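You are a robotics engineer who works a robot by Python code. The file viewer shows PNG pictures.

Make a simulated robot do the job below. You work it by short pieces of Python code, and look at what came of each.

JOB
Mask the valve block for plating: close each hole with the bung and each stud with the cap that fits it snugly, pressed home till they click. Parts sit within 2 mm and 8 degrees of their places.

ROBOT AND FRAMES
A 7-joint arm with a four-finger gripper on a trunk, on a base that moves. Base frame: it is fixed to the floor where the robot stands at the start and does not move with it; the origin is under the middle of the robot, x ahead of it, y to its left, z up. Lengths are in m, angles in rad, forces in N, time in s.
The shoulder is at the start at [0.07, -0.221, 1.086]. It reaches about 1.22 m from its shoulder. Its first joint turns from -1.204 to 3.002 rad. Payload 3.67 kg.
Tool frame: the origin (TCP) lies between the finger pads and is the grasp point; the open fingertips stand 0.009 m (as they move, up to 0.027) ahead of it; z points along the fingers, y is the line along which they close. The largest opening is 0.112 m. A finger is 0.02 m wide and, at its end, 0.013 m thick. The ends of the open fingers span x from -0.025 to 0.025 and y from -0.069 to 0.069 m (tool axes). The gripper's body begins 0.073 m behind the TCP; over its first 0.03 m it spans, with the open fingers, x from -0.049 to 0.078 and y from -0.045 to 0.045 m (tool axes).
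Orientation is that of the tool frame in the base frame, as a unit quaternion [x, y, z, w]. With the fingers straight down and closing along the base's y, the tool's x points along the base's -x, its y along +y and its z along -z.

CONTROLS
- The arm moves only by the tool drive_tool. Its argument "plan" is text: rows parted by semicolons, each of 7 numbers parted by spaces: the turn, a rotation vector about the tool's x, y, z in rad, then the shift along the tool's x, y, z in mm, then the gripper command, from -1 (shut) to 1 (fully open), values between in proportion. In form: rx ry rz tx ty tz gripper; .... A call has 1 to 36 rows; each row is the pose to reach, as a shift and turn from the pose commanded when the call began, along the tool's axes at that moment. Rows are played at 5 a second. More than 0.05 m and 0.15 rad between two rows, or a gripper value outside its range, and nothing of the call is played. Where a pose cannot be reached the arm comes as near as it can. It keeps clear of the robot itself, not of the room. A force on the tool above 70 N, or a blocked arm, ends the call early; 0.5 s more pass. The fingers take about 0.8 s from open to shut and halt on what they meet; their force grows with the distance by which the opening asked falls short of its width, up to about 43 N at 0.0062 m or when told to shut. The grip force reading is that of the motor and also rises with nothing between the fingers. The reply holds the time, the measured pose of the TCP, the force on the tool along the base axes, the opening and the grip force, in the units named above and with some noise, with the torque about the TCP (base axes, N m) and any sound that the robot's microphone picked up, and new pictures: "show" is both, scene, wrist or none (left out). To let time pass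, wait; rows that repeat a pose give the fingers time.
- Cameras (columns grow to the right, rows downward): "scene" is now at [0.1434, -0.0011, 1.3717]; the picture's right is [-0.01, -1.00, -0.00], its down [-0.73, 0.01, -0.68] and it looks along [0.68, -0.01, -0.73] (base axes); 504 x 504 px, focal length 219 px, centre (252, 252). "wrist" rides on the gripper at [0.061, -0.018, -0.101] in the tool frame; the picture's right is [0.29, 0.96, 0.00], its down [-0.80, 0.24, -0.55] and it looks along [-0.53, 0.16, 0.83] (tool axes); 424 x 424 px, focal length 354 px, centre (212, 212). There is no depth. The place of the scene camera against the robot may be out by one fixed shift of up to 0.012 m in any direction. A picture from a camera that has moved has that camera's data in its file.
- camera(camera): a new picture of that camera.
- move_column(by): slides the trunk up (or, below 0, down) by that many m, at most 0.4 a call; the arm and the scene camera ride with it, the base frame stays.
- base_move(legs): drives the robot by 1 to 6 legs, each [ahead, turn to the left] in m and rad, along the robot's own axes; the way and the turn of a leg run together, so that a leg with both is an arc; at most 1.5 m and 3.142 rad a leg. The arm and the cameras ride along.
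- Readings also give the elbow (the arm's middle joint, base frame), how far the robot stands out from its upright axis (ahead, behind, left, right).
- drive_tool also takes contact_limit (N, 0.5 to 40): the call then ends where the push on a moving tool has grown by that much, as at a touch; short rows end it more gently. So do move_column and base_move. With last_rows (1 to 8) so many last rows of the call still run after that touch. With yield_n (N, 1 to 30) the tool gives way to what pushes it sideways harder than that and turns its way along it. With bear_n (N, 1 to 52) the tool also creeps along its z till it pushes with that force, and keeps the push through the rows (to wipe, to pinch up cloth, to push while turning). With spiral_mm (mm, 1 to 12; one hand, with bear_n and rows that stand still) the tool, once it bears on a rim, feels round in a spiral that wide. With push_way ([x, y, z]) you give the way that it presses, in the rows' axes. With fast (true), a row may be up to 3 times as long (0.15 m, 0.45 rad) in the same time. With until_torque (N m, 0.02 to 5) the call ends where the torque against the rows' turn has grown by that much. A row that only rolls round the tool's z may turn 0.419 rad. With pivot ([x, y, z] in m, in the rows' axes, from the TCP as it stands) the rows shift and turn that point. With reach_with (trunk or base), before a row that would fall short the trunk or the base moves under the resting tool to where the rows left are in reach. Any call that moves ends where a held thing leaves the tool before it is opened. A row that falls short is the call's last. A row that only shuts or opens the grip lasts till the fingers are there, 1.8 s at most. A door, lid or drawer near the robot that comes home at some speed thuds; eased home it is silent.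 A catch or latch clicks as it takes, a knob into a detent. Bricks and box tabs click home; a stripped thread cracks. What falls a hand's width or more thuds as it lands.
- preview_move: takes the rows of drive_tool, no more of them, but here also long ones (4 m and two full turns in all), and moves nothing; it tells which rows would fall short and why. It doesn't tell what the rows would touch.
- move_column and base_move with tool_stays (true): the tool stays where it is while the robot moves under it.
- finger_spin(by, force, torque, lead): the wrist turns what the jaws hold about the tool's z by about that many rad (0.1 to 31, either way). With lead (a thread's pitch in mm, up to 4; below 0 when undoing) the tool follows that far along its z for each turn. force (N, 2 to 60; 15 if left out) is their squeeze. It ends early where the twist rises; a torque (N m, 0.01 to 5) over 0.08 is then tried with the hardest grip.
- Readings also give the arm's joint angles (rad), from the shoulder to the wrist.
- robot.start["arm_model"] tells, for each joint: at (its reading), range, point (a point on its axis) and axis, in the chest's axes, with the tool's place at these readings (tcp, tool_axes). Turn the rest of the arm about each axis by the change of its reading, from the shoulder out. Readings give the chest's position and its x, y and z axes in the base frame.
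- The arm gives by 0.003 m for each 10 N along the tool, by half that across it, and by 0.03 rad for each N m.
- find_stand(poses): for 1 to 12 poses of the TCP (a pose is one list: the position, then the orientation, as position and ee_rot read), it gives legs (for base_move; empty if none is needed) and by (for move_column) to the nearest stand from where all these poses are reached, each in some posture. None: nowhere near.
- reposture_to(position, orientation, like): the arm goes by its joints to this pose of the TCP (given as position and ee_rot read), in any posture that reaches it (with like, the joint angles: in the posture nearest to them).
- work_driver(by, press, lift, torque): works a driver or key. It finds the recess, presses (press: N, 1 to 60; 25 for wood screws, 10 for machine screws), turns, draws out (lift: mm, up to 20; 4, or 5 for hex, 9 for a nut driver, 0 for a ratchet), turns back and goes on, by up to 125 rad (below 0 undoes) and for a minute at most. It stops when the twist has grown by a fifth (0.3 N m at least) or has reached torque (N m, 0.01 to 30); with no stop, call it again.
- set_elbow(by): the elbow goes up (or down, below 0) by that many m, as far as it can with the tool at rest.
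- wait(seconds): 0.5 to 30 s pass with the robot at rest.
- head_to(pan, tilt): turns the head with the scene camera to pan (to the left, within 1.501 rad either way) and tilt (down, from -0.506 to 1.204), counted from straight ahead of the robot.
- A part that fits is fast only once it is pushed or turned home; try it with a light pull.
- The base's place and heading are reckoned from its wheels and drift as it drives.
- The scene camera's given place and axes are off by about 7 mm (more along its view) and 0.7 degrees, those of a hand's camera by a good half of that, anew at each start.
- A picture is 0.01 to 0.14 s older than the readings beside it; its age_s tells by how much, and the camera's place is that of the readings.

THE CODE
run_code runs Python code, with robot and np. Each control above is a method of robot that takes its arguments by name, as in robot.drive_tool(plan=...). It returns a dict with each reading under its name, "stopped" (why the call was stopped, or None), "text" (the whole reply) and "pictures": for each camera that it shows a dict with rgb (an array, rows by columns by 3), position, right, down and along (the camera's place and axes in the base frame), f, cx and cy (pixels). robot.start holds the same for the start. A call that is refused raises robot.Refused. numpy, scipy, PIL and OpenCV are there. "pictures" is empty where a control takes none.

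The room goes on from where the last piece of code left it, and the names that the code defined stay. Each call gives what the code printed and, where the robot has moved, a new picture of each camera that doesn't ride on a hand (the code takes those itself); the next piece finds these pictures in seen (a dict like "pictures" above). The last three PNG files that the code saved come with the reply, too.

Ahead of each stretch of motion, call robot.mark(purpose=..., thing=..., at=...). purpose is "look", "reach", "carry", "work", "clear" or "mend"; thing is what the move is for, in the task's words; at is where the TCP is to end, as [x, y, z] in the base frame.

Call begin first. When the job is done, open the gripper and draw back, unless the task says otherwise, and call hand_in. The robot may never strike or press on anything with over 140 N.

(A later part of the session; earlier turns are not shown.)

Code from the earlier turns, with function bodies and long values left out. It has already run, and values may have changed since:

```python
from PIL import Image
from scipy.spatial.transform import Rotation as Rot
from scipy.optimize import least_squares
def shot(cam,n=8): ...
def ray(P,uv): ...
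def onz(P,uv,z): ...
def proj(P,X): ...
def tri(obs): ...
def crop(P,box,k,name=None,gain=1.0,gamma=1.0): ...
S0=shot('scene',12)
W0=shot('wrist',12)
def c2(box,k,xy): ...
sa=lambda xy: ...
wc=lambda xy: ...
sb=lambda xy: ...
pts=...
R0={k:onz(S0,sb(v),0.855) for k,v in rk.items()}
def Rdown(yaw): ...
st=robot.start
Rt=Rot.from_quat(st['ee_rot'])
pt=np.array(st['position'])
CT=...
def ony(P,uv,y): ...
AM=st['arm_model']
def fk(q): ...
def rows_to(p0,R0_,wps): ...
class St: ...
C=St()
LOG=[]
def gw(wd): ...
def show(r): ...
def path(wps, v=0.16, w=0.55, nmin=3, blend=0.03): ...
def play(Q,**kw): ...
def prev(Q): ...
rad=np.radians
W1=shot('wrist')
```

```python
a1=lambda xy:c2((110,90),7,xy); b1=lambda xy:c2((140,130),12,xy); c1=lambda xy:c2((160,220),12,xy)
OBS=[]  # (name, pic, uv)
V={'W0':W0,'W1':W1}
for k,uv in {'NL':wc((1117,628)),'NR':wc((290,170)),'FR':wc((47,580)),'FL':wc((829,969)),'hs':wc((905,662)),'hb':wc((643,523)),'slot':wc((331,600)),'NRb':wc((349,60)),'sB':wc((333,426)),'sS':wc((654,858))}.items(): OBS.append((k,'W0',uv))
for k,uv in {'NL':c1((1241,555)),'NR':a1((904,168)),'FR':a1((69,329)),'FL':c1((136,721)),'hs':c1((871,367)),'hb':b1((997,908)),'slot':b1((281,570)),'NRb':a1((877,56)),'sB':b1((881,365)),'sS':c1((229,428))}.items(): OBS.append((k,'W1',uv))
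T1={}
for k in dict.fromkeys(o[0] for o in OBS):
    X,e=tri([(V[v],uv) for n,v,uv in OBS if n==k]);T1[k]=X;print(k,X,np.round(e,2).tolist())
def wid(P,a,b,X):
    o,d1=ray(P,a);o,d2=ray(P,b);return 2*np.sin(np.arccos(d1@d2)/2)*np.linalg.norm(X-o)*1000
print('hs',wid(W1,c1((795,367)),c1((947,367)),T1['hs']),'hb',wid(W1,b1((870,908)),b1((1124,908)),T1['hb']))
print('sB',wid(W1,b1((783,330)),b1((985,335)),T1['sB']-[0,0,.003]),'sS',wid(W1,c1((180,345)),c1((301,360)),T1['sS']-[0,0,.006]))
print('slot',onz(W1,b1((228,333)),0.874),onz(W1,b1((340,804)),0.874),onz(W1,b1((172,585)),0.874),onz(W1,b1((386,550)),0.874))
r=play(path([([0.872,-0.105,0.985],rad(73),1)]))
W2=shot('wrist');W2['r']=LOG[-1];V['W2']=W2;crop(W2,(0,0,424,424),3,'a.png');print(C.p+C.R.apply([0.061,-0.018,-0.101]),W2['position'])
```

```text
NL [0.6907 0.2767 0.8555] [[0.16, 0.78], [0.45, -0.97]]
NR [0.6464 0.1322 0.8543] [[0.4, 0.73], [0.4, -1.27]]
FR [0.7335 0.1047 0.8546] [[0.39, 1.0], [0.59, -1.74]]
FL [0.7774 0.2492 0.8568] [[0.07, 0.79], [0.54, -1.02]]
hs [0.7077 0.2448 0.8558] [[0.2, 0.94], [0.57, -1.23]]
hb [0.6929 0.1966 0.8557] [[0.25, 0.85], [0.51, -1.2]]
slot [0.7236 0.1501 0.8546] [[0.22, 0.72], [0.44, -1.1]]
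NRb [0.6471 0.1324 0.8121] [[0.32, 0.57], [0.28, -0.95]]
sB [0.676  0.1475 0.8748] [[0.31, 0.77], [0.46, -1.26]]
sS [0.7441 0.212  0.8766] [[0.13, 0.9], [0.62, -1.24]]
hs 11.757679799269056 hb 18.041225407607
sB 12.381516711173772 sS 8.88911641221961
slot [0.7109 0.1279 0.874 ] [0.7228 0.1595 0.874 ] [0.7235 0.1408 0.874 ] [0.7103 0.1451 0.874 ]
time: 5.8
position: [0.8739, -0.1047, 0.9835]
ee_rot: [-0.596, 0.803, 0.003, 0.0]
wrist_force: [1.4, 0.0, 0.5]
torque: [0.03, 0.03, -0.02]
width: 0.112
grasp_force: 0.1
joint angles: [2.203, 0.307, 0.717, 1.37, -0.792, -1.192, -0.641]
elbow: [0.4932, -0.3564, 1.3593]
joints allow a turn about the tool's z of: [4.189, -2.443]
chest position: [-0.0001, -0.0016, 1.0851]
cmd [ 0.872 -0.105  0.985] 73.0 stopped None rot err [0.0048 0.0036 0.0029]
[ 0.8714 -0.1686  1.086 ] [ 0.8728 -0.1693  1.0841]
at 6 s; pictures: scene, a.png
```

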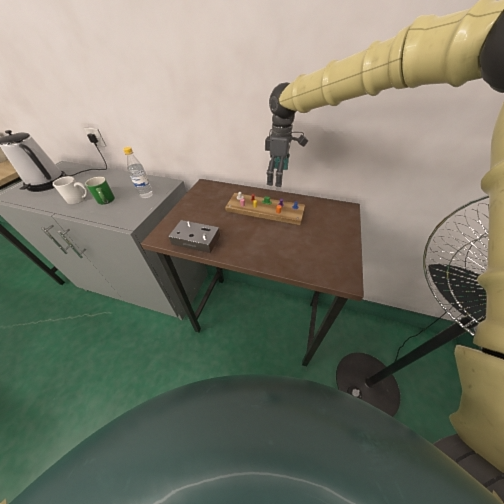

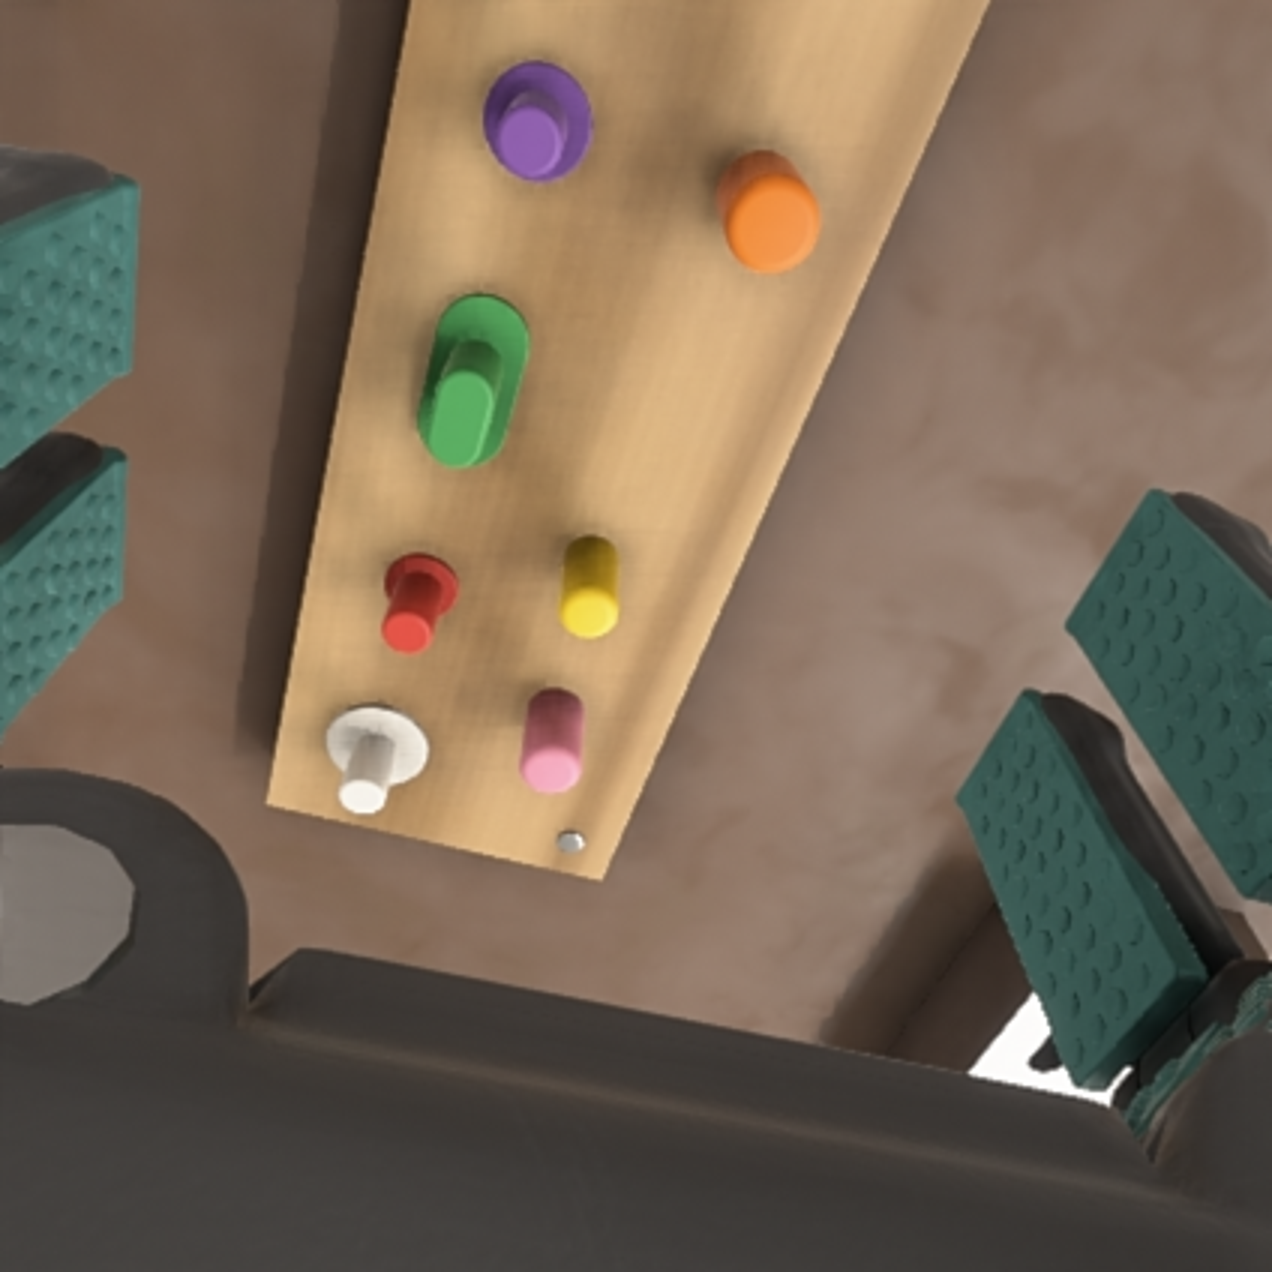

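```python
crop(W2,(130,10,290,165),8,'a.png')
crop(W2,(80,170,220,300),9,'b.png')
im=Image.new('RGB',(1280,1280));im.paste(crop(W2,(0,50,60,210),8,gamma=0.7),(0,0));im.paste(crop(W2,(310,150,410,310),8,gamma=0.7),(480,0));im.save('c.png')
```

```text
at 6 s; pictures: a.png, b.png, c.png
```

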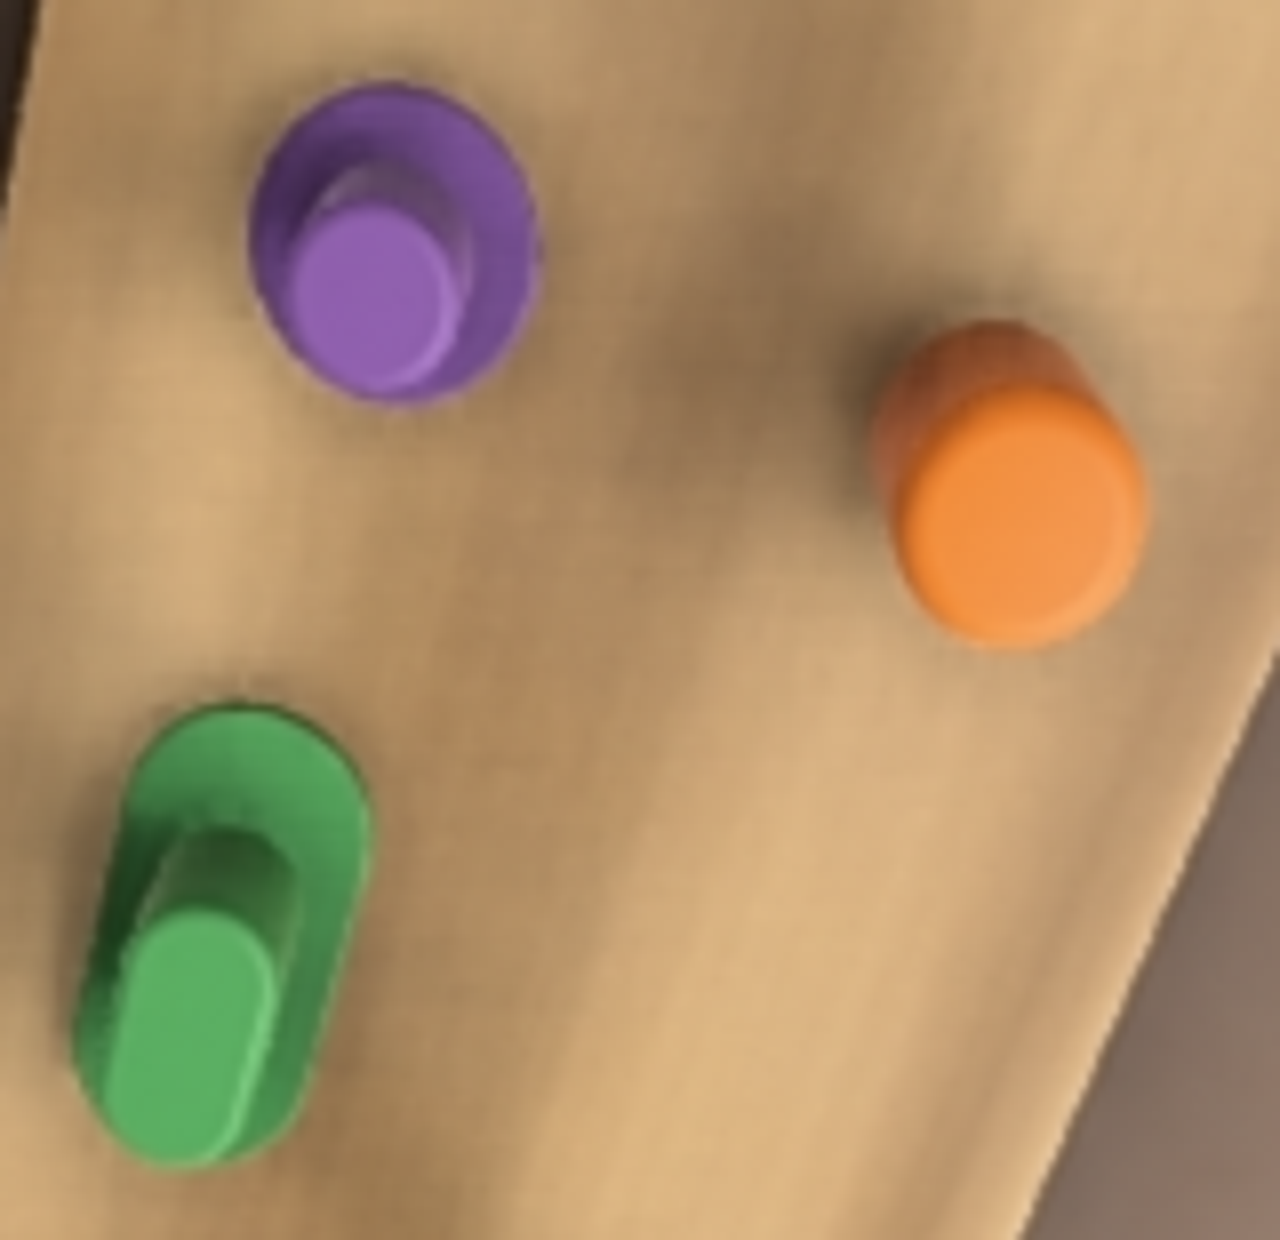

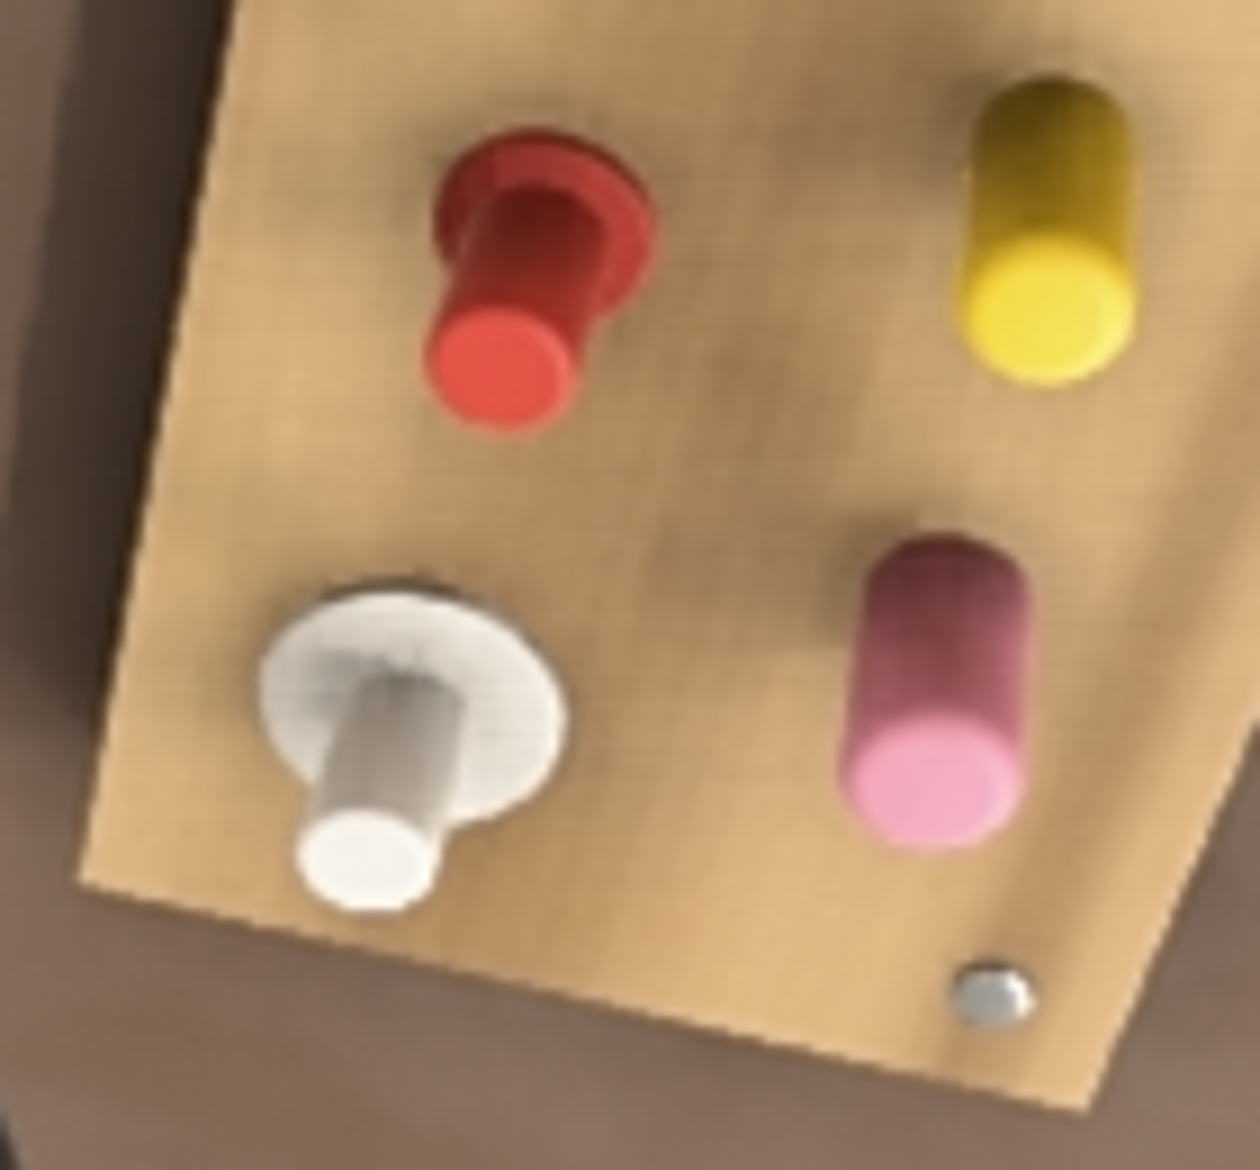

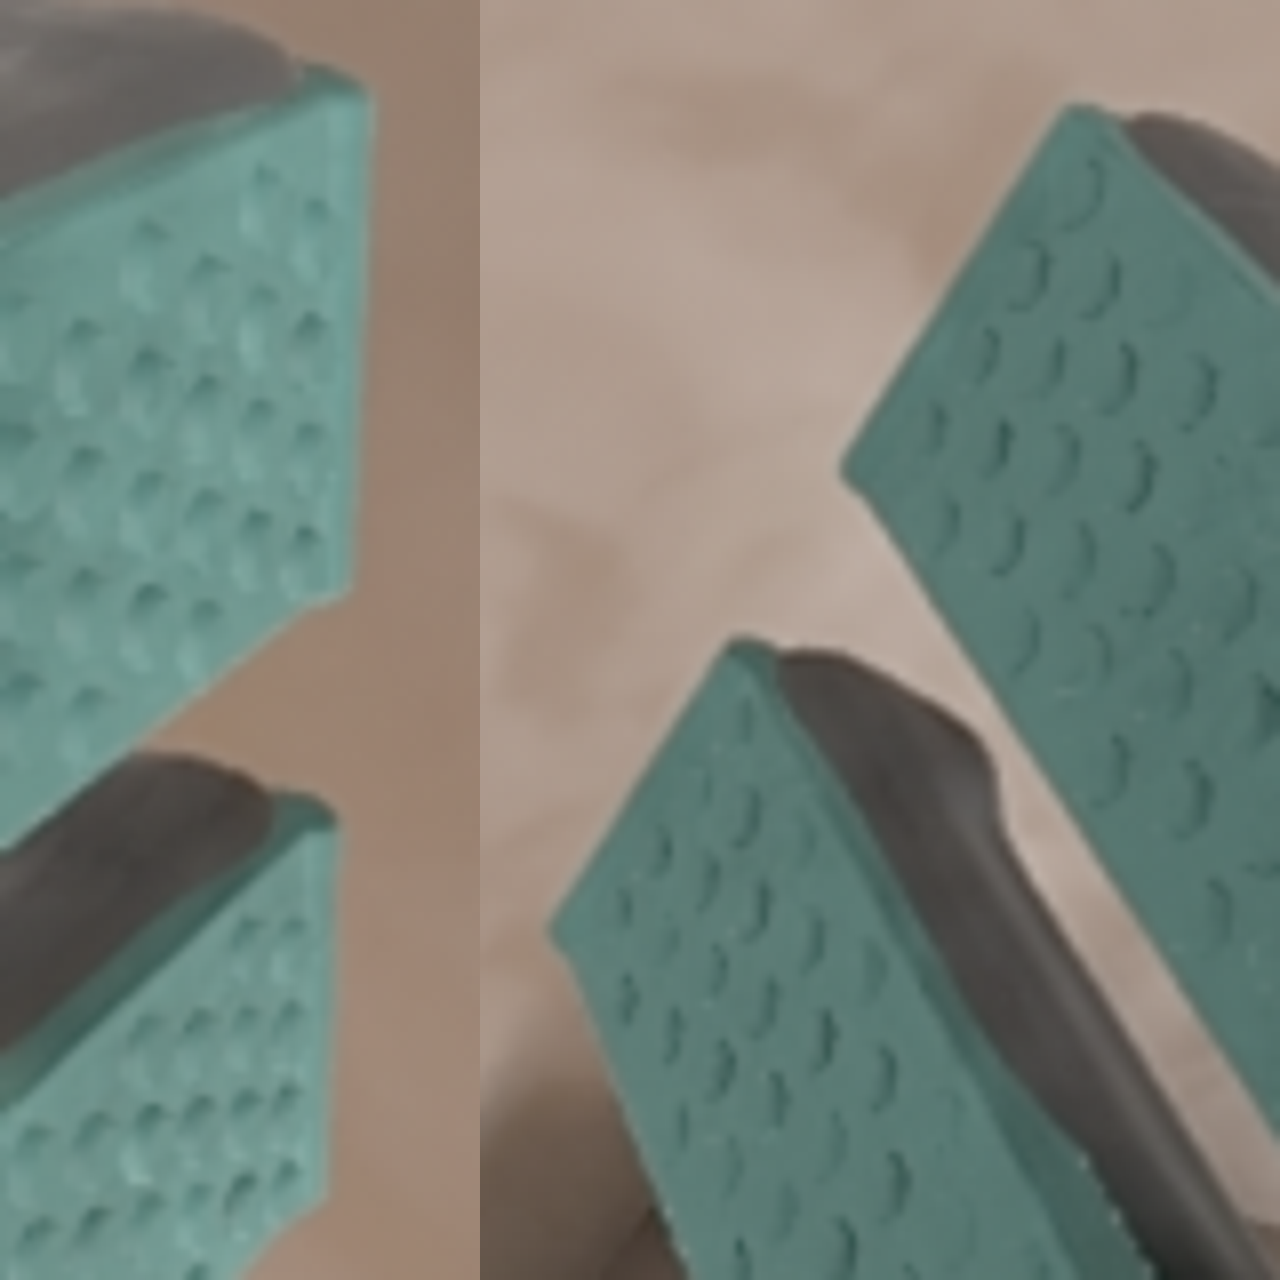

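```python
az=rad(16.76);el=np.arccos(0.8325)
n_r=np.array([np.sin(az),np.cos(az),0]);n_a=np.array([-np.sin(el)*np.cos(az),np.sin(el)*np.sin(az),np.cos(el)]);n_d=np.cross(n_a,n_r)
Mn=np.stack([n_r,n_d,n_a],1);pn=np.array([0.061,-0.0183,-0.101])
def camR(P): return Rot.from_matrix(np.stack([P['right'],P['down'],P['along']],1)).as_matrix()
def toolpose(P):
    R=camR(P)@Mn.T; return P['position']-R@pn,R
def mk(P,p,M): 
    Q=dict(P);Q.update(position=p,right=M[:,0],down=M[:,1],along=M[:,2]);return Q
def toolcam(e): return mk({'f':354.5,'cx':212.,'cy':212.},pn+e[:3],Rot.from_rotvec(e[3:6]).as_matrix()@Mn)
def corrW(P,e=None):
    if e is None: e=EW
    p,R=toolpose(P);return mk(P,p+R@(pn+e[:3]),R@Rot.from_rotvec(e[3:6]).as_matrix()@Mn)
def corrS(P,e=None):
    if e is None: e=ES
    return mk(P,P['position']+e[:3],Rot.from_rotvec(e[3:6]).as_matrix()@camR(P))
V['S0']=S0
a2=lambda xy:c2((130,10),8,xy); b2=lambda xy:c2((80,170),9,xy)
OBS=[o for o in OBS if o[1] in('W0','W1')]
for k,(a,b) in pts.items():
    if k!='NLb': OBS.append((k,'S0',sa(a)))
OBS+=[('tc','S0',np.array((140+5/6,160+497/6))),('tc','W0',np.array((578/2,457.5/2))),('tc','W1',np.array((868/3,920/3)))]
for k,s_,w_ in [('purpleT',(983,315),a2((374,298))),('orangeT',(943,423),a2((1022,520))),('greenT',(753,277),a2((190,1038))),('redT',(530,240),b2((502,370))),('whiteT',(314,200),b2((368,861))),('yellowT',(563,335),b2((1047,318))),('pinkT',(355,314),b2((931,790))),('cNL',(85,432),b2((1089,1114))),('cFL',(232,205),b2((77,884))),('screw',(153,414),b2((992,998)))]:
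    OBS+=[(k,'S0',sb(s_)),(k,'W2',w_)]
fl=lambda xy:c2((0,50),8,xy); fr=lambda xy:c2((310,150),8,(xy[0]-480,xy[1]))
FING=[(-1,0,fl((374,93))),(-1,1,fl((352,592))),(-1,2,fl((341,820))),(-1,3,fl((327,1205))),(1,0,fr((1068,102))),(1,1,fr((837,470))),(1,2,fr((730,638))),(1,3,fr((546,932)))]
LEVEL=[['NL','NR','FR','FL','hs','hb','slot'],['cNL','cFL'],['purpleT','greenT','redT','whiteT'],['yellowT','pinkT','orangeT']]
EXTRA=[]
def BA(verbose=True,usef=True):
    global EW,ES,PT,FP
    names=list(dict.fromkeys(o[0] for o in OBS))
    names=[n for n in names if sum(o[0]==n for o in OBS)>1]
    X0=np.array([tri([(V[v],uv) for n,v,uv in OBS if n==k])[0] for k in names])
    ob=[o for o in OBS if o[0] in names];vs=set(o[1] for o in ob)
    def res(x):
        ew,es,fp=x[:6],x[6:12],x[12:16];X=dict(zip(names,x[16:].reshape(-1,3)))
        cams={v:(corrS(V[v],es) if v[0]=='S' else corrW(V[v],ew)) for v in vs}
        r=[(proj(cams[v],X[n])-uv)/(0.5 if v[0]=='S' else 0.35) for n,v,uv in ob]
        tc=toolcam(ew);xs=[fp[0],fp[1],-fp[1],-fp[0]]
        r+=[(proj(tc,[xs[i],s*fp[2],fp[3]])-uv)/(0.6 if usef else 1000) for s,i,uv in FING]
        r+=[ew[:3]/0.004,ew[3:]/0.007,es[:3]/0.012,es[3:]/0.012,(fp-[0.025,0.005,0.056,0.009])/[0.0005,0.0005,0.0005,0.0004]]
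        for L in LEVEL:
            z=np.array([X[n][2] for n in L if n in X]);r.append((z-z.mean())/0.0004)
        for f in EXTRA: r.append(np.atleast_1d(f(X)))
        return np.concatenate(r)
    x0=np.r_[np.zeros(12),0.025,0.005,0.056,0.009,X0.ravel()]
    s=least_squares(res,x0,x_scale=0.001,loss='soft_l1',f_scale=2)
    sd=np.sqrt(np.diag(np.linalg.inv(s.jac.T@s.jac)))
    EW,ES,FP=s.x[:6],s.x[6:12],s.x[12:16];PT=dict(zip(names,s.x[16:].reshape(-1,3)))
    print('EW',EW*1000,'sd',sd[:6]*1000);print('ES',ES*1000,'FP',FP*1000,'rms',np.sqrt(np.mean(s.fun**2)))
    if verbose:
        for i,n in enumerate(names): print(n,PT[n],np.round(sd[16+3*i:19+3*i]*1000,1),' '.join('%s:%.1f,%.1f'%(o[1],*s.fun[2*j:2*j+2]) for j,o in enumerate(ob) if o[0]==n))
        print('fing',np.round(s.fun[2*len(ob):2*len(ob)+16],1))
BA(False,False);BA()
for k in ('W0','W1','W2'): print(toolpose(V[k])[0])
```

```text
EW [-3.939   3.3359  0.5327 -2.6576 -0.3393 -0.8226] sd [2.2977 2.1189 3.8486 4.0491 4.005  5.6842]
ES [-1.6241  2.6945  4.7414  5.7264  9.5747 -8.8796] FP [25.  5. 56.  9.] rms 0.3709754678544845
EW [-2.0656  2.2793 -0.1898 -1.8533 -2.3784 -2.4234] sd [0.5933 0.2748 0.9388 1.7164 2.4603 1.2138]
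ES [-4.2008  0.1027  5.4832  5.5032  7.8808 -6.9938] FP [24.8747  5.134  55.8767  9.0079] rms 0.4001791053539587
NL [0.6902 0.2791 0.8593] [0.4 0.9 1.5] W0:0.0,-0.3 W1:-0.1,0.0 S0:-0.2,-0.8
NR [0.6464 0.1355 0.8592] [0.4 0.5 1.5] W0:-0.6,0.1 W1:0.3,0.3 S0:0.2,-0.4
FR [0.7326 0.1087 0.8593] [0.4 0.5 1.6] W0:0.1,0.9 W1:0.2,-0.4 S0:-0.5,0.2
FL [0.777  0.2526 0.8595] [0.5 0.8 1.5] W0:0.8,-0.3 W1:-0.5,-0.4 S0:-0.3,0.1
hs [0.7074 0.2476 0.8594] [0.4 0.8 1.5] W0:0.4,0.3 W1:-0.0,-0.4 S0:0.0,-0.4
hb [0.6926 0.1997 0.8594] [0.3 0.7 1.5] W0:0.3,-0.1 W1:-0.2,-0.1 S0:-0.1,-0.2
slot [0.7226 0.1534 0.8592] [0.4 0.6 1.6] W0:-0.7,-0.3 W1:0.2,0.5 S0:0.3,-0.2
NRb [0.6472 0.1358 0.8172] [0.5 0.5 1.8] W0:-0.4,-0.6 W1:-0.1,0.5 S0:-0.0,0.3
sB [0.6758 0.1508 0.8786] [0.4 0.6 1.6] W0:-0.1,-0.4 W1:-0.1,0.2
sS [0.7434 0.215  0.8801] [0.5 0.8 1.6] W0:0.0,0.1 W1:0.0,-0.1
tc [0.6992 0.3909 0.8182] [0.7 1.2 1.8] S0:0.1,1.2 W0:0.1,3.0 W1:0.6,-1.1
purpleT [ 0.8906 -0.1308  0.8627] [0.3 0.6 2.4] S0:-0.1,0.2 W2:-0.0,-0.0
orangeT [ 0.8433 -0.116   0.8648] [0.4 0.6 2.1] S0:0.1,0.0 W2:-0.0,0.0
greenT [ 0.909  -0.0744  0.8627] [0.4 1.  2.4] S0:0.2,0.2 W2:-0.0,0.0
redT [ 0.9277 -0.0174  0.8627] [0.6 1.5 2.4] S0:0.1,0.1 W2:-0.0,0.0
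whiteT [0.9469 0.038  0.8627] [0.8 1.9 2.4] S0:0.6,0.4 W2:-0.0,0.1
yellowT [ 0.8819 -0.0239  0.8648] [0.4 1.2 2.1] S0:-0.3,0.2 W2:-0.0,-0.0
pinkT [0.8937 0.0274 0.8648] [0.4 1.6 2.1] S0:0.2,-0.2 W2:0.0,0.0
cNL [0.8811 0.0981 0.8384] [0.5 1.9 2.1] S0:-0.2,0.1 W2:-0.0,-0.0
cFL [0.9859 0.0636 0.8383] [0.9 1.7 2.2] S0:0.1,-0.3 W2:0.0,0.0
screw [0.8912 0.0814 0.8372] [0.5 2.  2.3] S0:-0.2,-0.3 W2:0.0,-0.1
fing [-0.3 -0.3 -0.   0.5  0.3  0.2 -0.1 -0.5  0.3 -0.2 -0.1  0.  -0.1  0.4 -0.  -0.3]
[0.4904 0.2056 1.14  ]
[0.6548 0.1052 1.01  ]
[ 0.8727 -0.105   0.9835]
at 6 s; pictures: none, as the robot has not moved
```

```python
from scipy.ndimage import map_coordinates
from scipy.spatial import ConvexHull
from PIL import ImageDraw
def stad(c,r,L=0,a=0,n=48):
    t=np.linspace(0,2*np.pi,n,endpoint=False)+1e-3
    P_=np.stack([r*np.cos(t)+np.sign(np.cos(t))*L/2,r*np.sin(t)],1)
    Rm=np.array([[np.cos(a),-np.sin(a)],[np.sin(a),np.cos(a)]])
    return np.c_[P_@Rm.T+np.array(c[:2]),np.full(n,c[2])]
def hull(P,X):
    uv=proj(P,X);h=ConvexHull(uv);return uv[h.vertices],h.equations
def sdist(H,q): return np.min([np.max(q@e[:,:2].T+e[:,2],1) for _,e in H],0)
def outline(H,step=1.0):
    out=[]
    for i,(v,e) in enumerate(H):
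        vv=np.r_[v,v[:1]];s=np.r_[0,np.cumsum(np.linalg.norm(np.diff(vv,axis=0),axis=1))]
        t=np.arange(0,s[-1],step);q=np.stack([np.interp(t,s,vv[:,j]) for j in(0,1)],1)
        nn=e[np.argmax(q@e[:,:2].T+e[:,2],1),:2]
        k=sdist(H,q)>-0.05;out.append(np.c_[q[k],nn[k]])
    return np.concatenate(out)
def edges(img,O,half=3.0,minc=12):
    t=np.arange(-half-1.5,half+1.51,0.1);res=[]
    for u,v,nx,ny in O:
        xs,ys=u+t*nx-0.5,v+t*ny-0.5
        if min(xs.min(),ys.min())<0 or max(xs.max(),ys.max())>img.shape[0]-1: continue
        pr=np.stack([map_coordinates(img[...,c],[ys,xs],order=1) for c in range(img.shape[2])],1)
        g=np.linalg.norm(pr[14:]-pr[:-14],axis=1);tg=t[7:-7]
        i=np.argmax(g)
        if g[i]<minc or i<8 or i>len(g)-9: continue
        w_=np.clip(g[i-8:i+9]-0.6*g[i],0,None);te=(w_*tg[i-8:i+9]).sum()/w_.sum()
        res.append((u+te*nx,v+te*ny))
    return np.array(res).reshape(-1,2)
def chroma(rgb): return rgb/(rgb.sum(2,keepdims=True)+20)*400
def fit(views,model,x0,free,chrom=True,half=(3,2,1.5),mask=None,minc=12):
    x=np.array(x0,float)
    imgs=[chroma(P['rgb']) if chrom else P['rgb'] for P in views]
    for h in half:
        E=[edges(im,outline([hull(P,X) for X in model(x)]),h,minc) for P,im in zip(views,imgs)]
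        if mask: E=[e[mask(i,e)] for i,e in enumerate(E)]
        def res(y):
            xx=x.copy();xx[free]=y
            return np.concatenate([sdist([hull(P,X) for X in model(xx)],e) for P,e in zip(views,E) if len(e)])
        s=least_squares(res,x[free],x_scale=0.001,loss='cauchy',f_scale=0.3,diff_step=1e-6);x[free]=s.x
    return x,np.median(np.abs(s.fun)),E
def over(P,box,k,items,name=None,gamma=1.0,E=None):
    im=crop(P,box,k,gamma=gamma);d=ImageDraw.Draw(im)
    for X in items:
        uv=(proj(P,X)-box[:2])*k;d.line([tuple(p) for p in np.r_[uv,uv[:1]]],fill=(0,255,255),width=1)
    if E is not None:
        for p in (E-box[:2])*k: d.ellipse([p[0]-1.5,p[1]-1.5,p[0]+1.5,p[1]+1.5],fill=(255,0,0))
    if name: im.save(name)
    return im
mhole=lambda x:[stad(x[:3],x[3]/2,x[4],x[5])]
# bung: x,y,zbase,Dflange,Lflange,ang,ztop,Dhandle,Lhandle
def mbung(x): return [np.r_[stad([x[0],x[1],x[2]],x[3]/2,x[4],x[5]),stad([x[0],x[1],x[2]+0.002],x[3]/2,x[4],x[5])],np.r_[stad([x[0],x[1],x[2]+.002],x[7]/2,x[8],x[5]),stad([x[0],x[1],x[6]-.0008],x[7]/2,x[8],x[5]),stad([x[0],x[1],x[6]],x[7]/2-.0008,x[8],x[5])]]
def mcap(x): return [np.r_[stad([x[0],x[1],x[2]],x[3]/2),stad([x[0],x[1],x[4]-.0015],x[3]/2),stad([x[0],x[1],x[4]],x[3]/2-.0015)]]
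rings=lambda Xs:[r for X in Xs for r in X.reshape(-1,48,3)]
w0,w1,w2=[corrW(V[k]) for k in('W0','W1','W2')]
H={}
for k,d,L in(('hs',.0115,0),('hb',.0178,0),('slot',.014,.021)):
    x,m,E=fit([w1],mhole,[*PT[k],d,L,rad(73)],[0,1,3]+([4,5] if L else []),chrom=False);H[k]=x;print(k,x[:5]*1000,np.degrees(x[5]),m)
B={};it=[]
for k,d,L,Lh in(('purple',.021,0,0),('red',.018,0,0),('white',.028,0,0),('green',.02,.021,.011)):
    x,m,E=fit([w2],mbung,[*PT[k+'T'][:2],0.838,d,L,rad(72),0.8627,.012,Lh],[0,1,3]+([4,5] if L else [])+([6,7] if k in('red','white') else []));B[k]=x;print(k,x*1000,np.degrees(x[5]),m);it+=rings(mbung(x))
for k,d in(('orange',.018),('yellow',.0135),('pink',.016)):
    x,m,E=fit([w2],mcap,[*PT[k+'T'][:2],0.838,d,0.865],[0,1,3,4]);B[k]=x;print(k,x*1000,m);it+=rings(mcap(x))
over(w2,(80,0,300,300),4.5,it,'a.png');over(w1,(130,130,270,280),8,[mhole(x)[0] for x in H.values()],'b.png')
```

```text
hs [707.4081 247.7879 859.3865  11.3481   0.    ] 73.0 0.09078948562314793
hb [692.6024 199.8333 859.397   17.5669   0.    ] 73.0 0.09797920015256523
slot [722.3771 153.8337 859.2128  13.7295  21.7839] 72.75130973234457 0.08406194815705703
purple [ 890.7513 -130.4806  838.       22.4729    0.     1256.6371  862.7      12.        0.    ] 72.0 0.09634163933020545
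red [ 928.0739  -16.7522  838.       19.084     0.     1256.6371  862.3196   12.3436    0.    ] 72.0 0.13251890848857073
white [ 947.5656   39.6736  838.       30.0011    0.     1256.6371  861.6874   13.3822    0.    ] 72.0 0.1739885628744844
green [ 909.4235  -73.6647  838.       21.1841   21.8853 1257.3402  862.7      12.       11.    ] 72.04028895148224 0.09423278045539973
orange [ 843.243  -115.7895  838.       18.4435  866.5499] 0.14155238730667463
yellow [882.1878 -24.5288 838.      13.7798 865.2401] 0.13880543667244183
pink [893.7125  26.9843 838.      16.3955 865.8181] 0.10303697759387376
at 6 s; pictures: a.png, b.png
```

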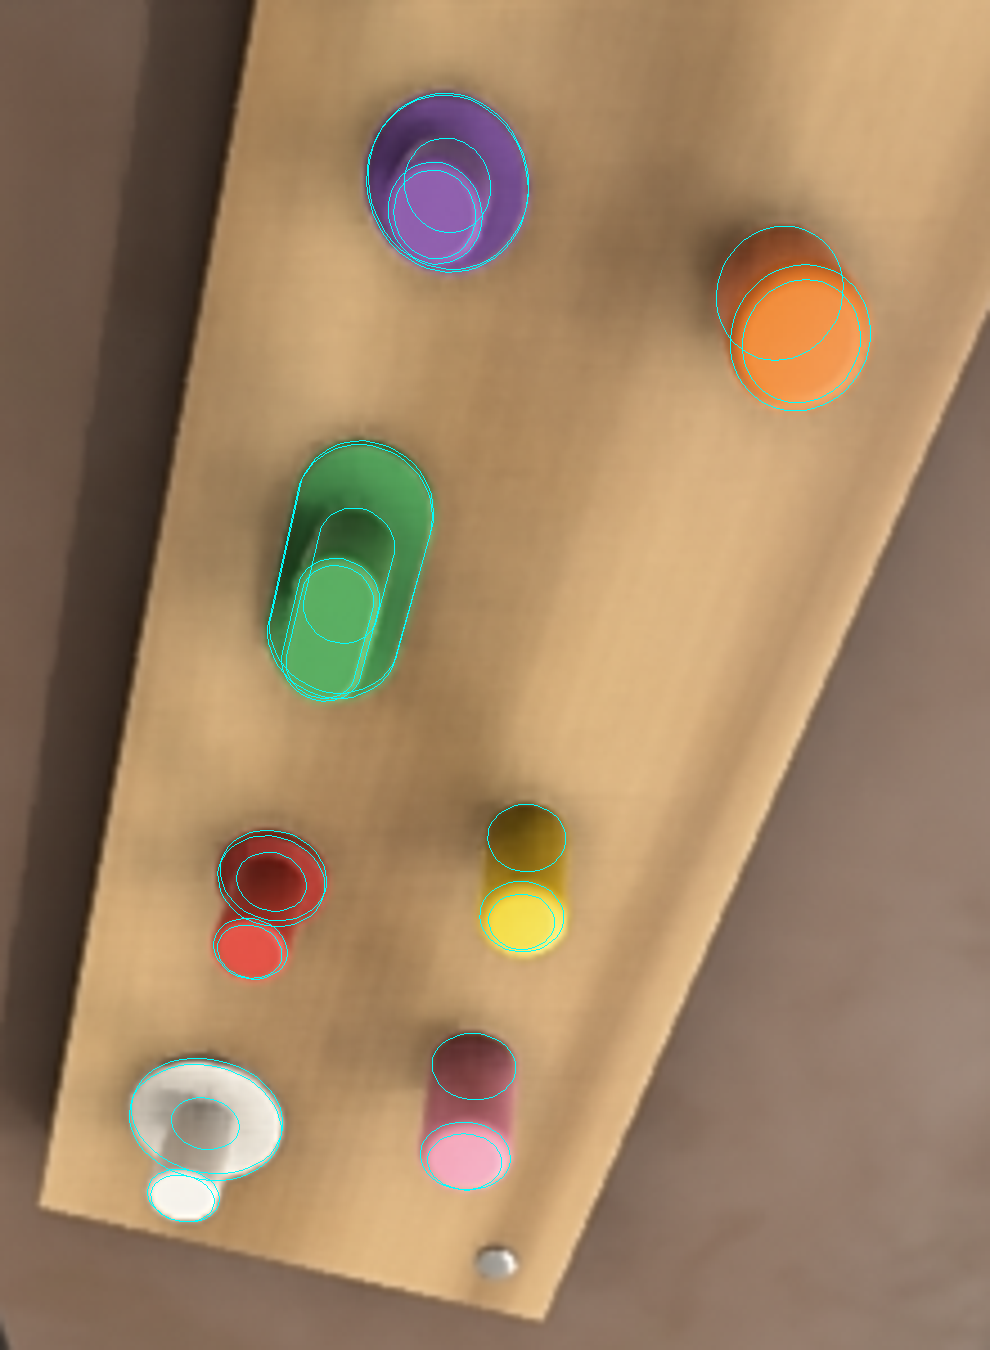

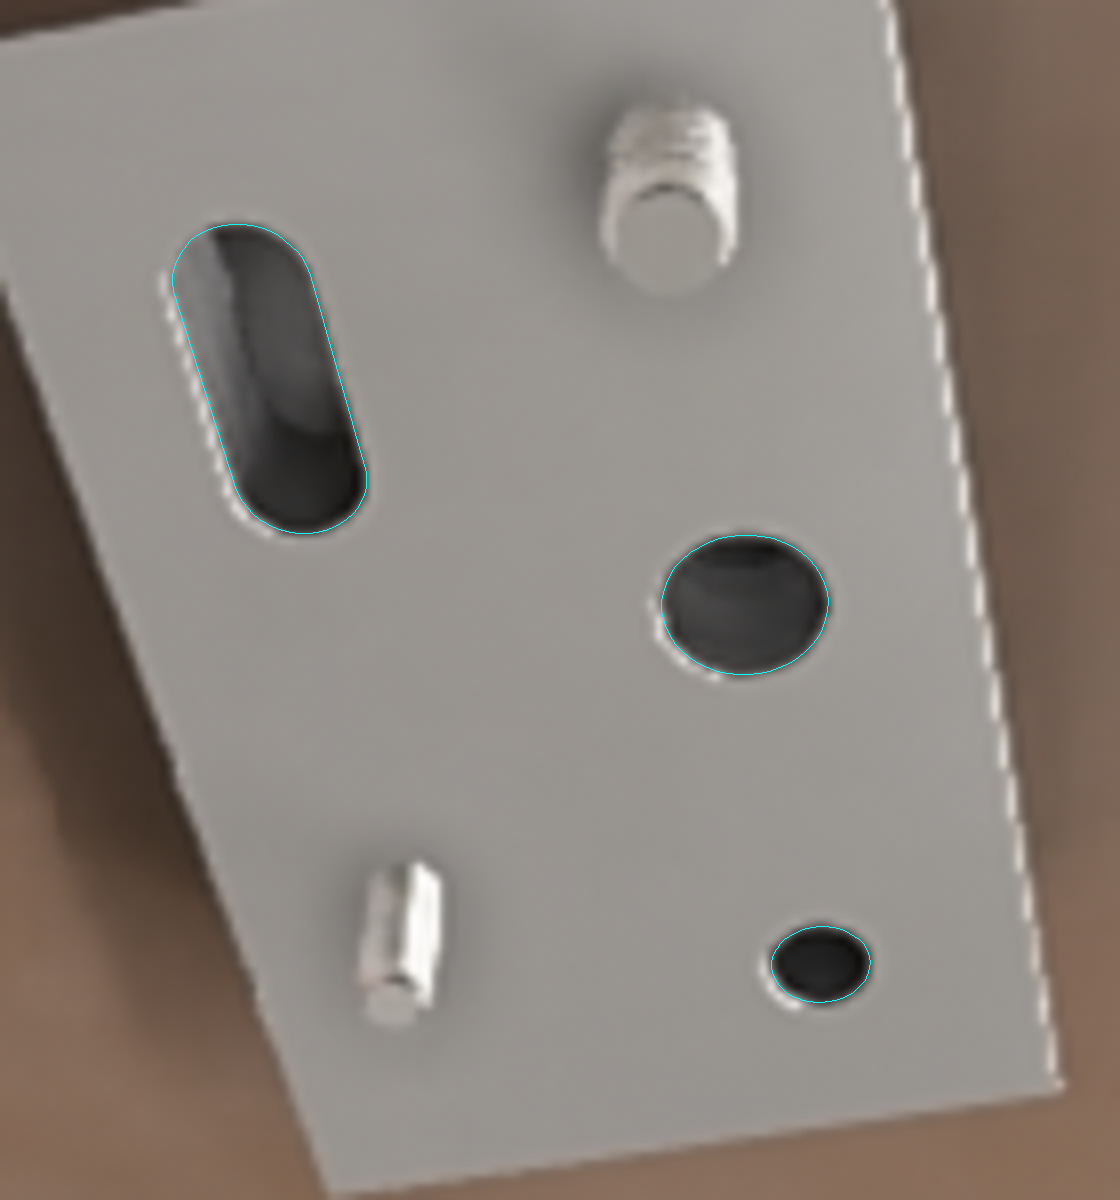

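```python
def look(name,k=3,file='a.png'):
    P=shot('wrist',6);P['r']=LOG[-1];V[name]=P
    p,R=toolpose(P);print('tool',p,'minus cmd',(p-C.p)*1000,'rot',(Rot.from_matrix(R)*C.R.inv()).as_rotvec()*1000)
    if file: crop(P,(0,0,424,424),k,file)
    return corrW(P)
r=play(path([([0.9088,-0.0738,0.905],rad(72),gw(0.034))],v=0.12))
w3=look('W3')
over(w3,(0,0,424,424),3,it,'b.png')
```

```text
time: 7.7
position: [0.9096, -0.0737, 0.9051]
ee_rot: [-0.587, 0.809, 0.001, -0.001]
wrist_force: [0.0, 0.0, -0.3]
torque: [0.01, 0.02, 0.01]
width: 0.0337
grasp_force: 0.1
joint angles: [2.066, 0.227, 0.716, 1.251, -0.81, -1.141, -0.627]
elbow: [0.5353, -0.313, 1.3061]
joints allow a turn about the tool's z of: [4.189, -2.443]
chest position: [-0.0002, -0.0016, 1.0857]
cmd [ 0.9088 -0.0738  0.905 ] 72.0 stopped None rot err [ 0.0004  0.0028 -0.0013]
tool [ 0.9088 -0.074   0.9045] minus cmd [-0.0315 -0.203  -0.4823] rot [ 0.2895  0.4872 -1.1311]
at 8 s; pictures: scene, a.png, b.png
```

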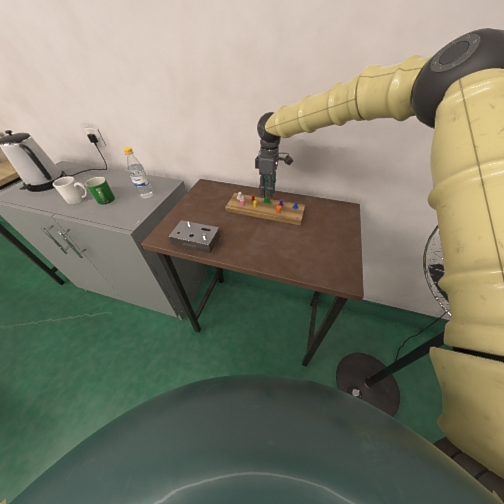

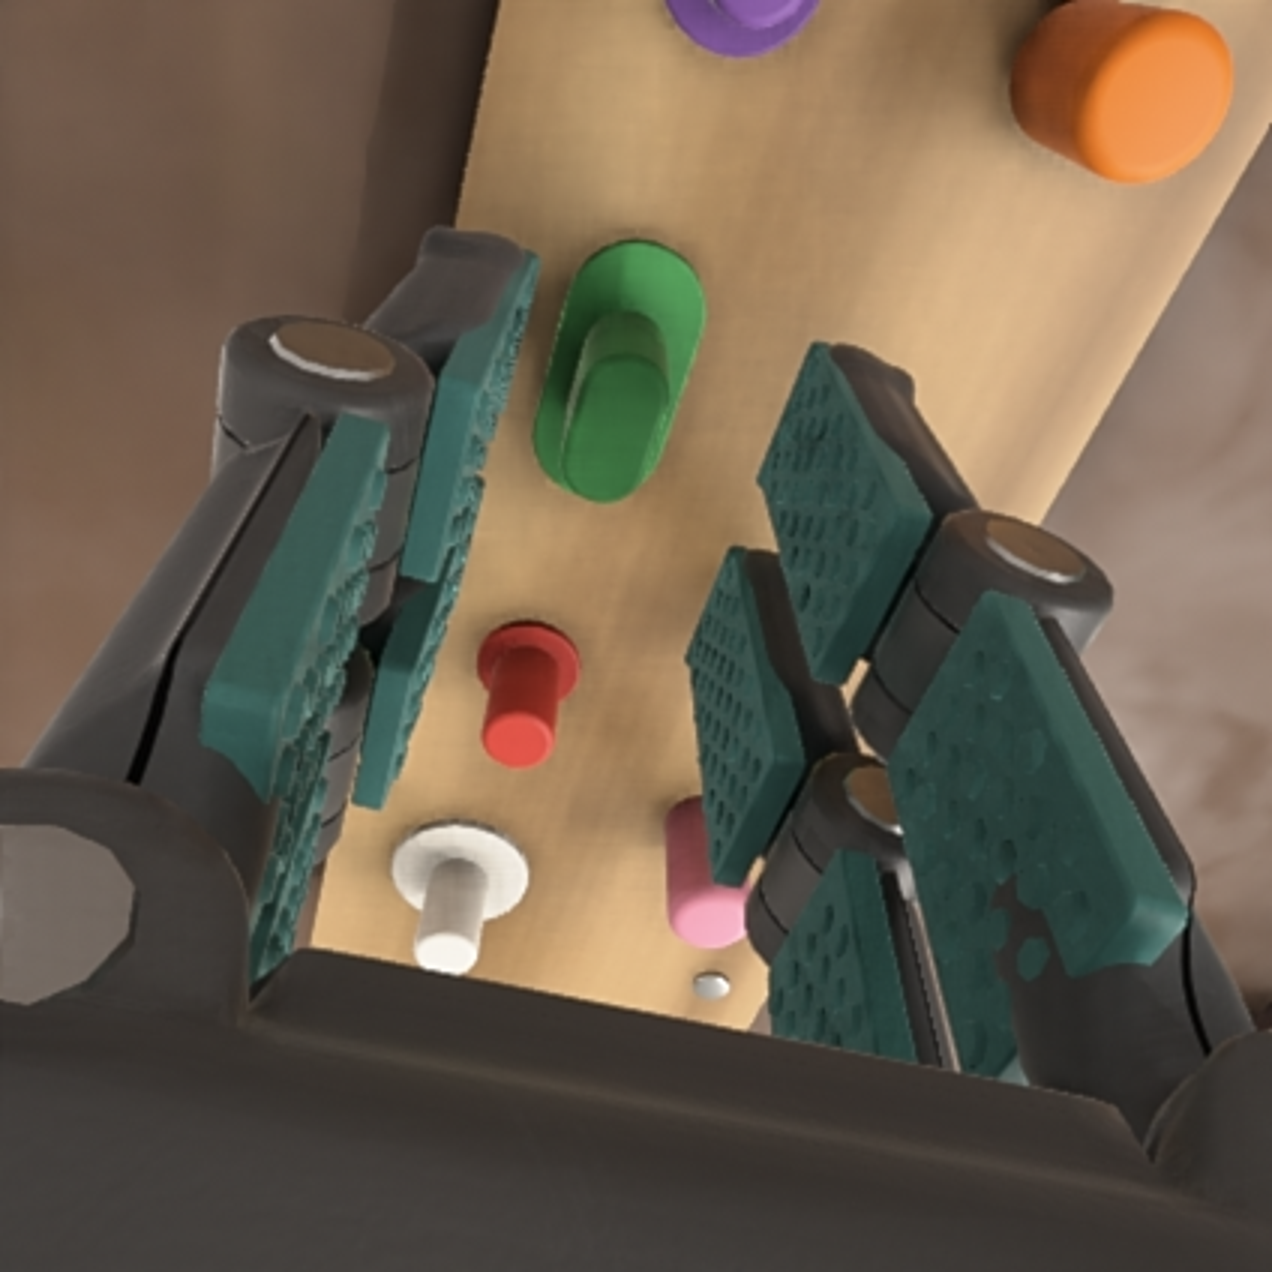

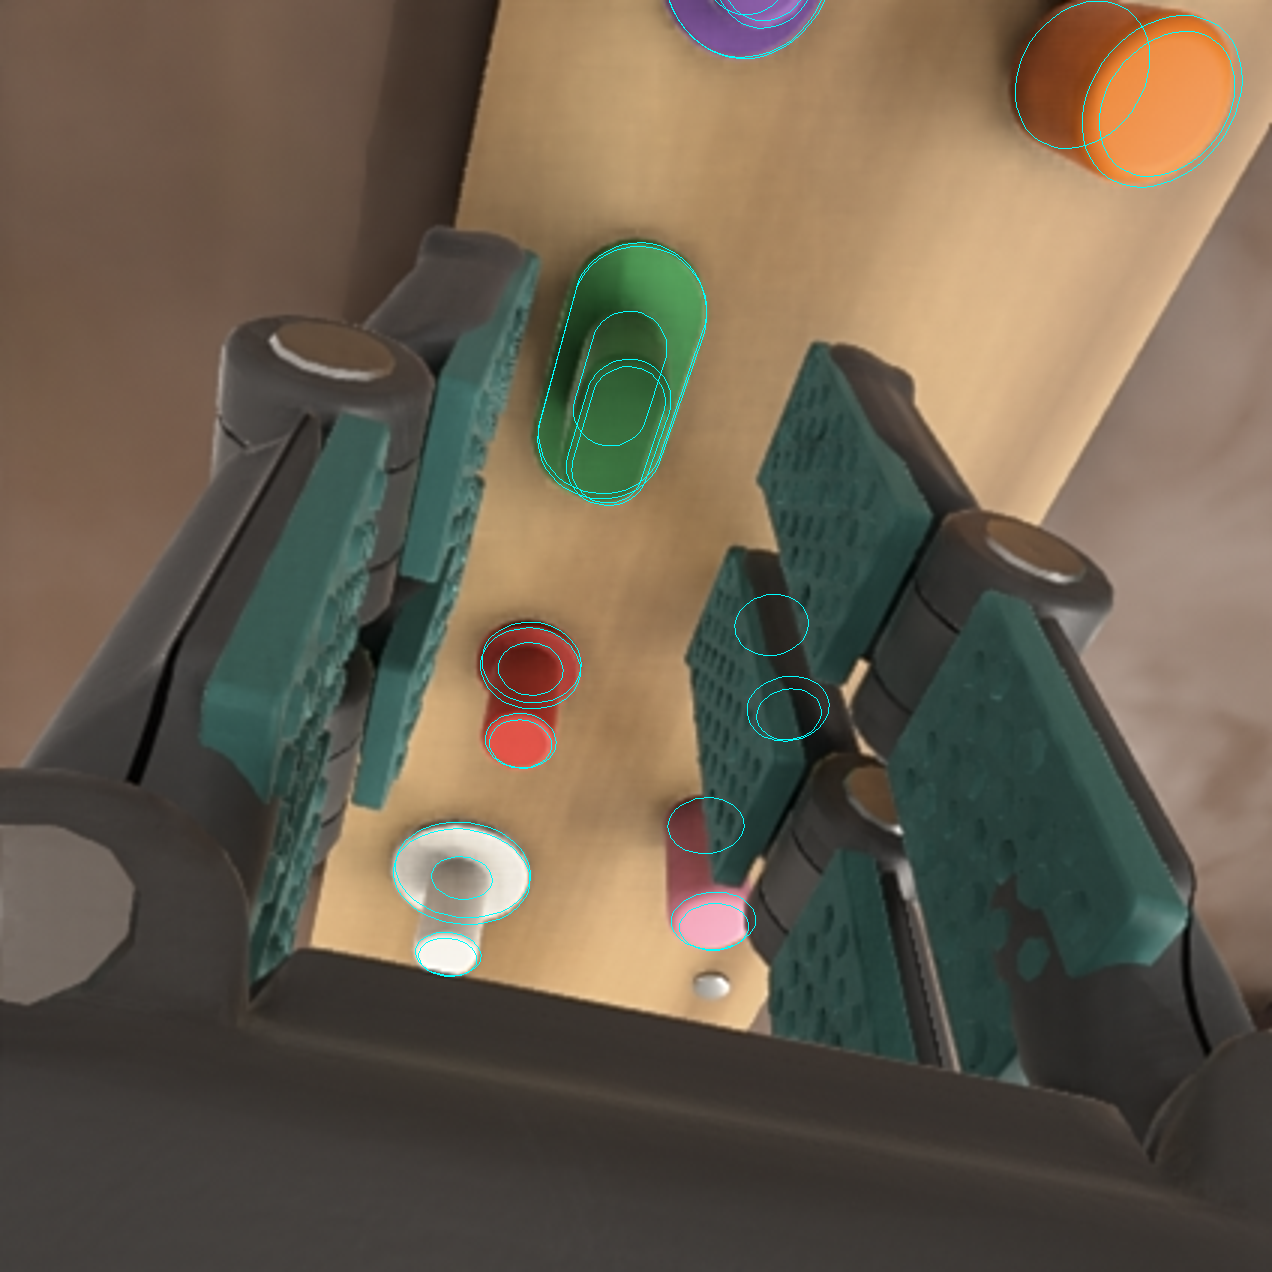

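```python
for k in('red','white','green'):
    x,m,E=fit([w2,w3],mbung,B[k],[0,1,2,3]+([4,5] if k=='green' else [6,7]));B[k]=x;print(k,x*1000,np.degrees(x[5]),m)
x,m,E=fit([w2,w3],mcap,B['orange'],[0,1,2,3,4],half=(5,3,2));B['orange']=x;print(x*1000,m)
tc=toolcam(EW)
for uv in [(815,342),(757,482),(731,547),(686,660)]: print('R',ony(tc,np.array(uv)/3,0.017))
def onx(P,uv,x):
    o,d=ray(P,uv); return o+d*(x-o[0])/d[0]
print('L',onx(tc,np.array((541,255))/3,0.025),onx(tc,np.array((486,480))/3,-0.005))
print('R',onx(tc,np.array((815,342))/3,0.025),onx(tc,np.array((686,660))/3,-0.025))
print('tops',tri([(w2,b2((502,370))),(w3,np.array((518,740))/3)]),tri([(w2,a2((190,1038))),(w3,np.array((615,428))/3)]))
```

```text
red [ 929.1157  -14.1015  833.856    19.6269    0.     1256.6371  858.6985   12.6445    0.    ] 72.0 0.16035626312648787
white [ 948.6229   42.0754  835.3292   30.4689    0.     1256.6371  859.1923   13.63      0.    ] 72.0 0.2384517106264994
green [ 909.7983  -73.8416  837.5998   21.6374   21.6272 1255.7998  862.7      12.       11.    ] 71.95202870449599 0.23426374221311264
[ 843.259  -115.7374  835.9468   18.6474  864.0512] 0.21985797791921868
R [0.0251 0.017  0.0253]
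R [0.0054 0.017  0.026 ]
R [-0.0048  0.017   0.0259]
R [-0.0242  0.017   0.0257]
L [ 0.025  -0.0172  0.0268] [-0.005  -0.0171  0.0267]
R [0.025  0.0171 0.0257] [-0.025   0.0173  0.0269]
tops (array([ 0.9291, -0.0137,  0.8574]), [array([-0.0739,  0.0674]), array([ 0.1022, -0.1002])]) (array([ 0.9099, -0.0724,  0.8569]), [array([-0.0075, -0.4844]), array([0.0044, 0.7355])])
at 8 s; pictures: none, as the robot has not moved
```

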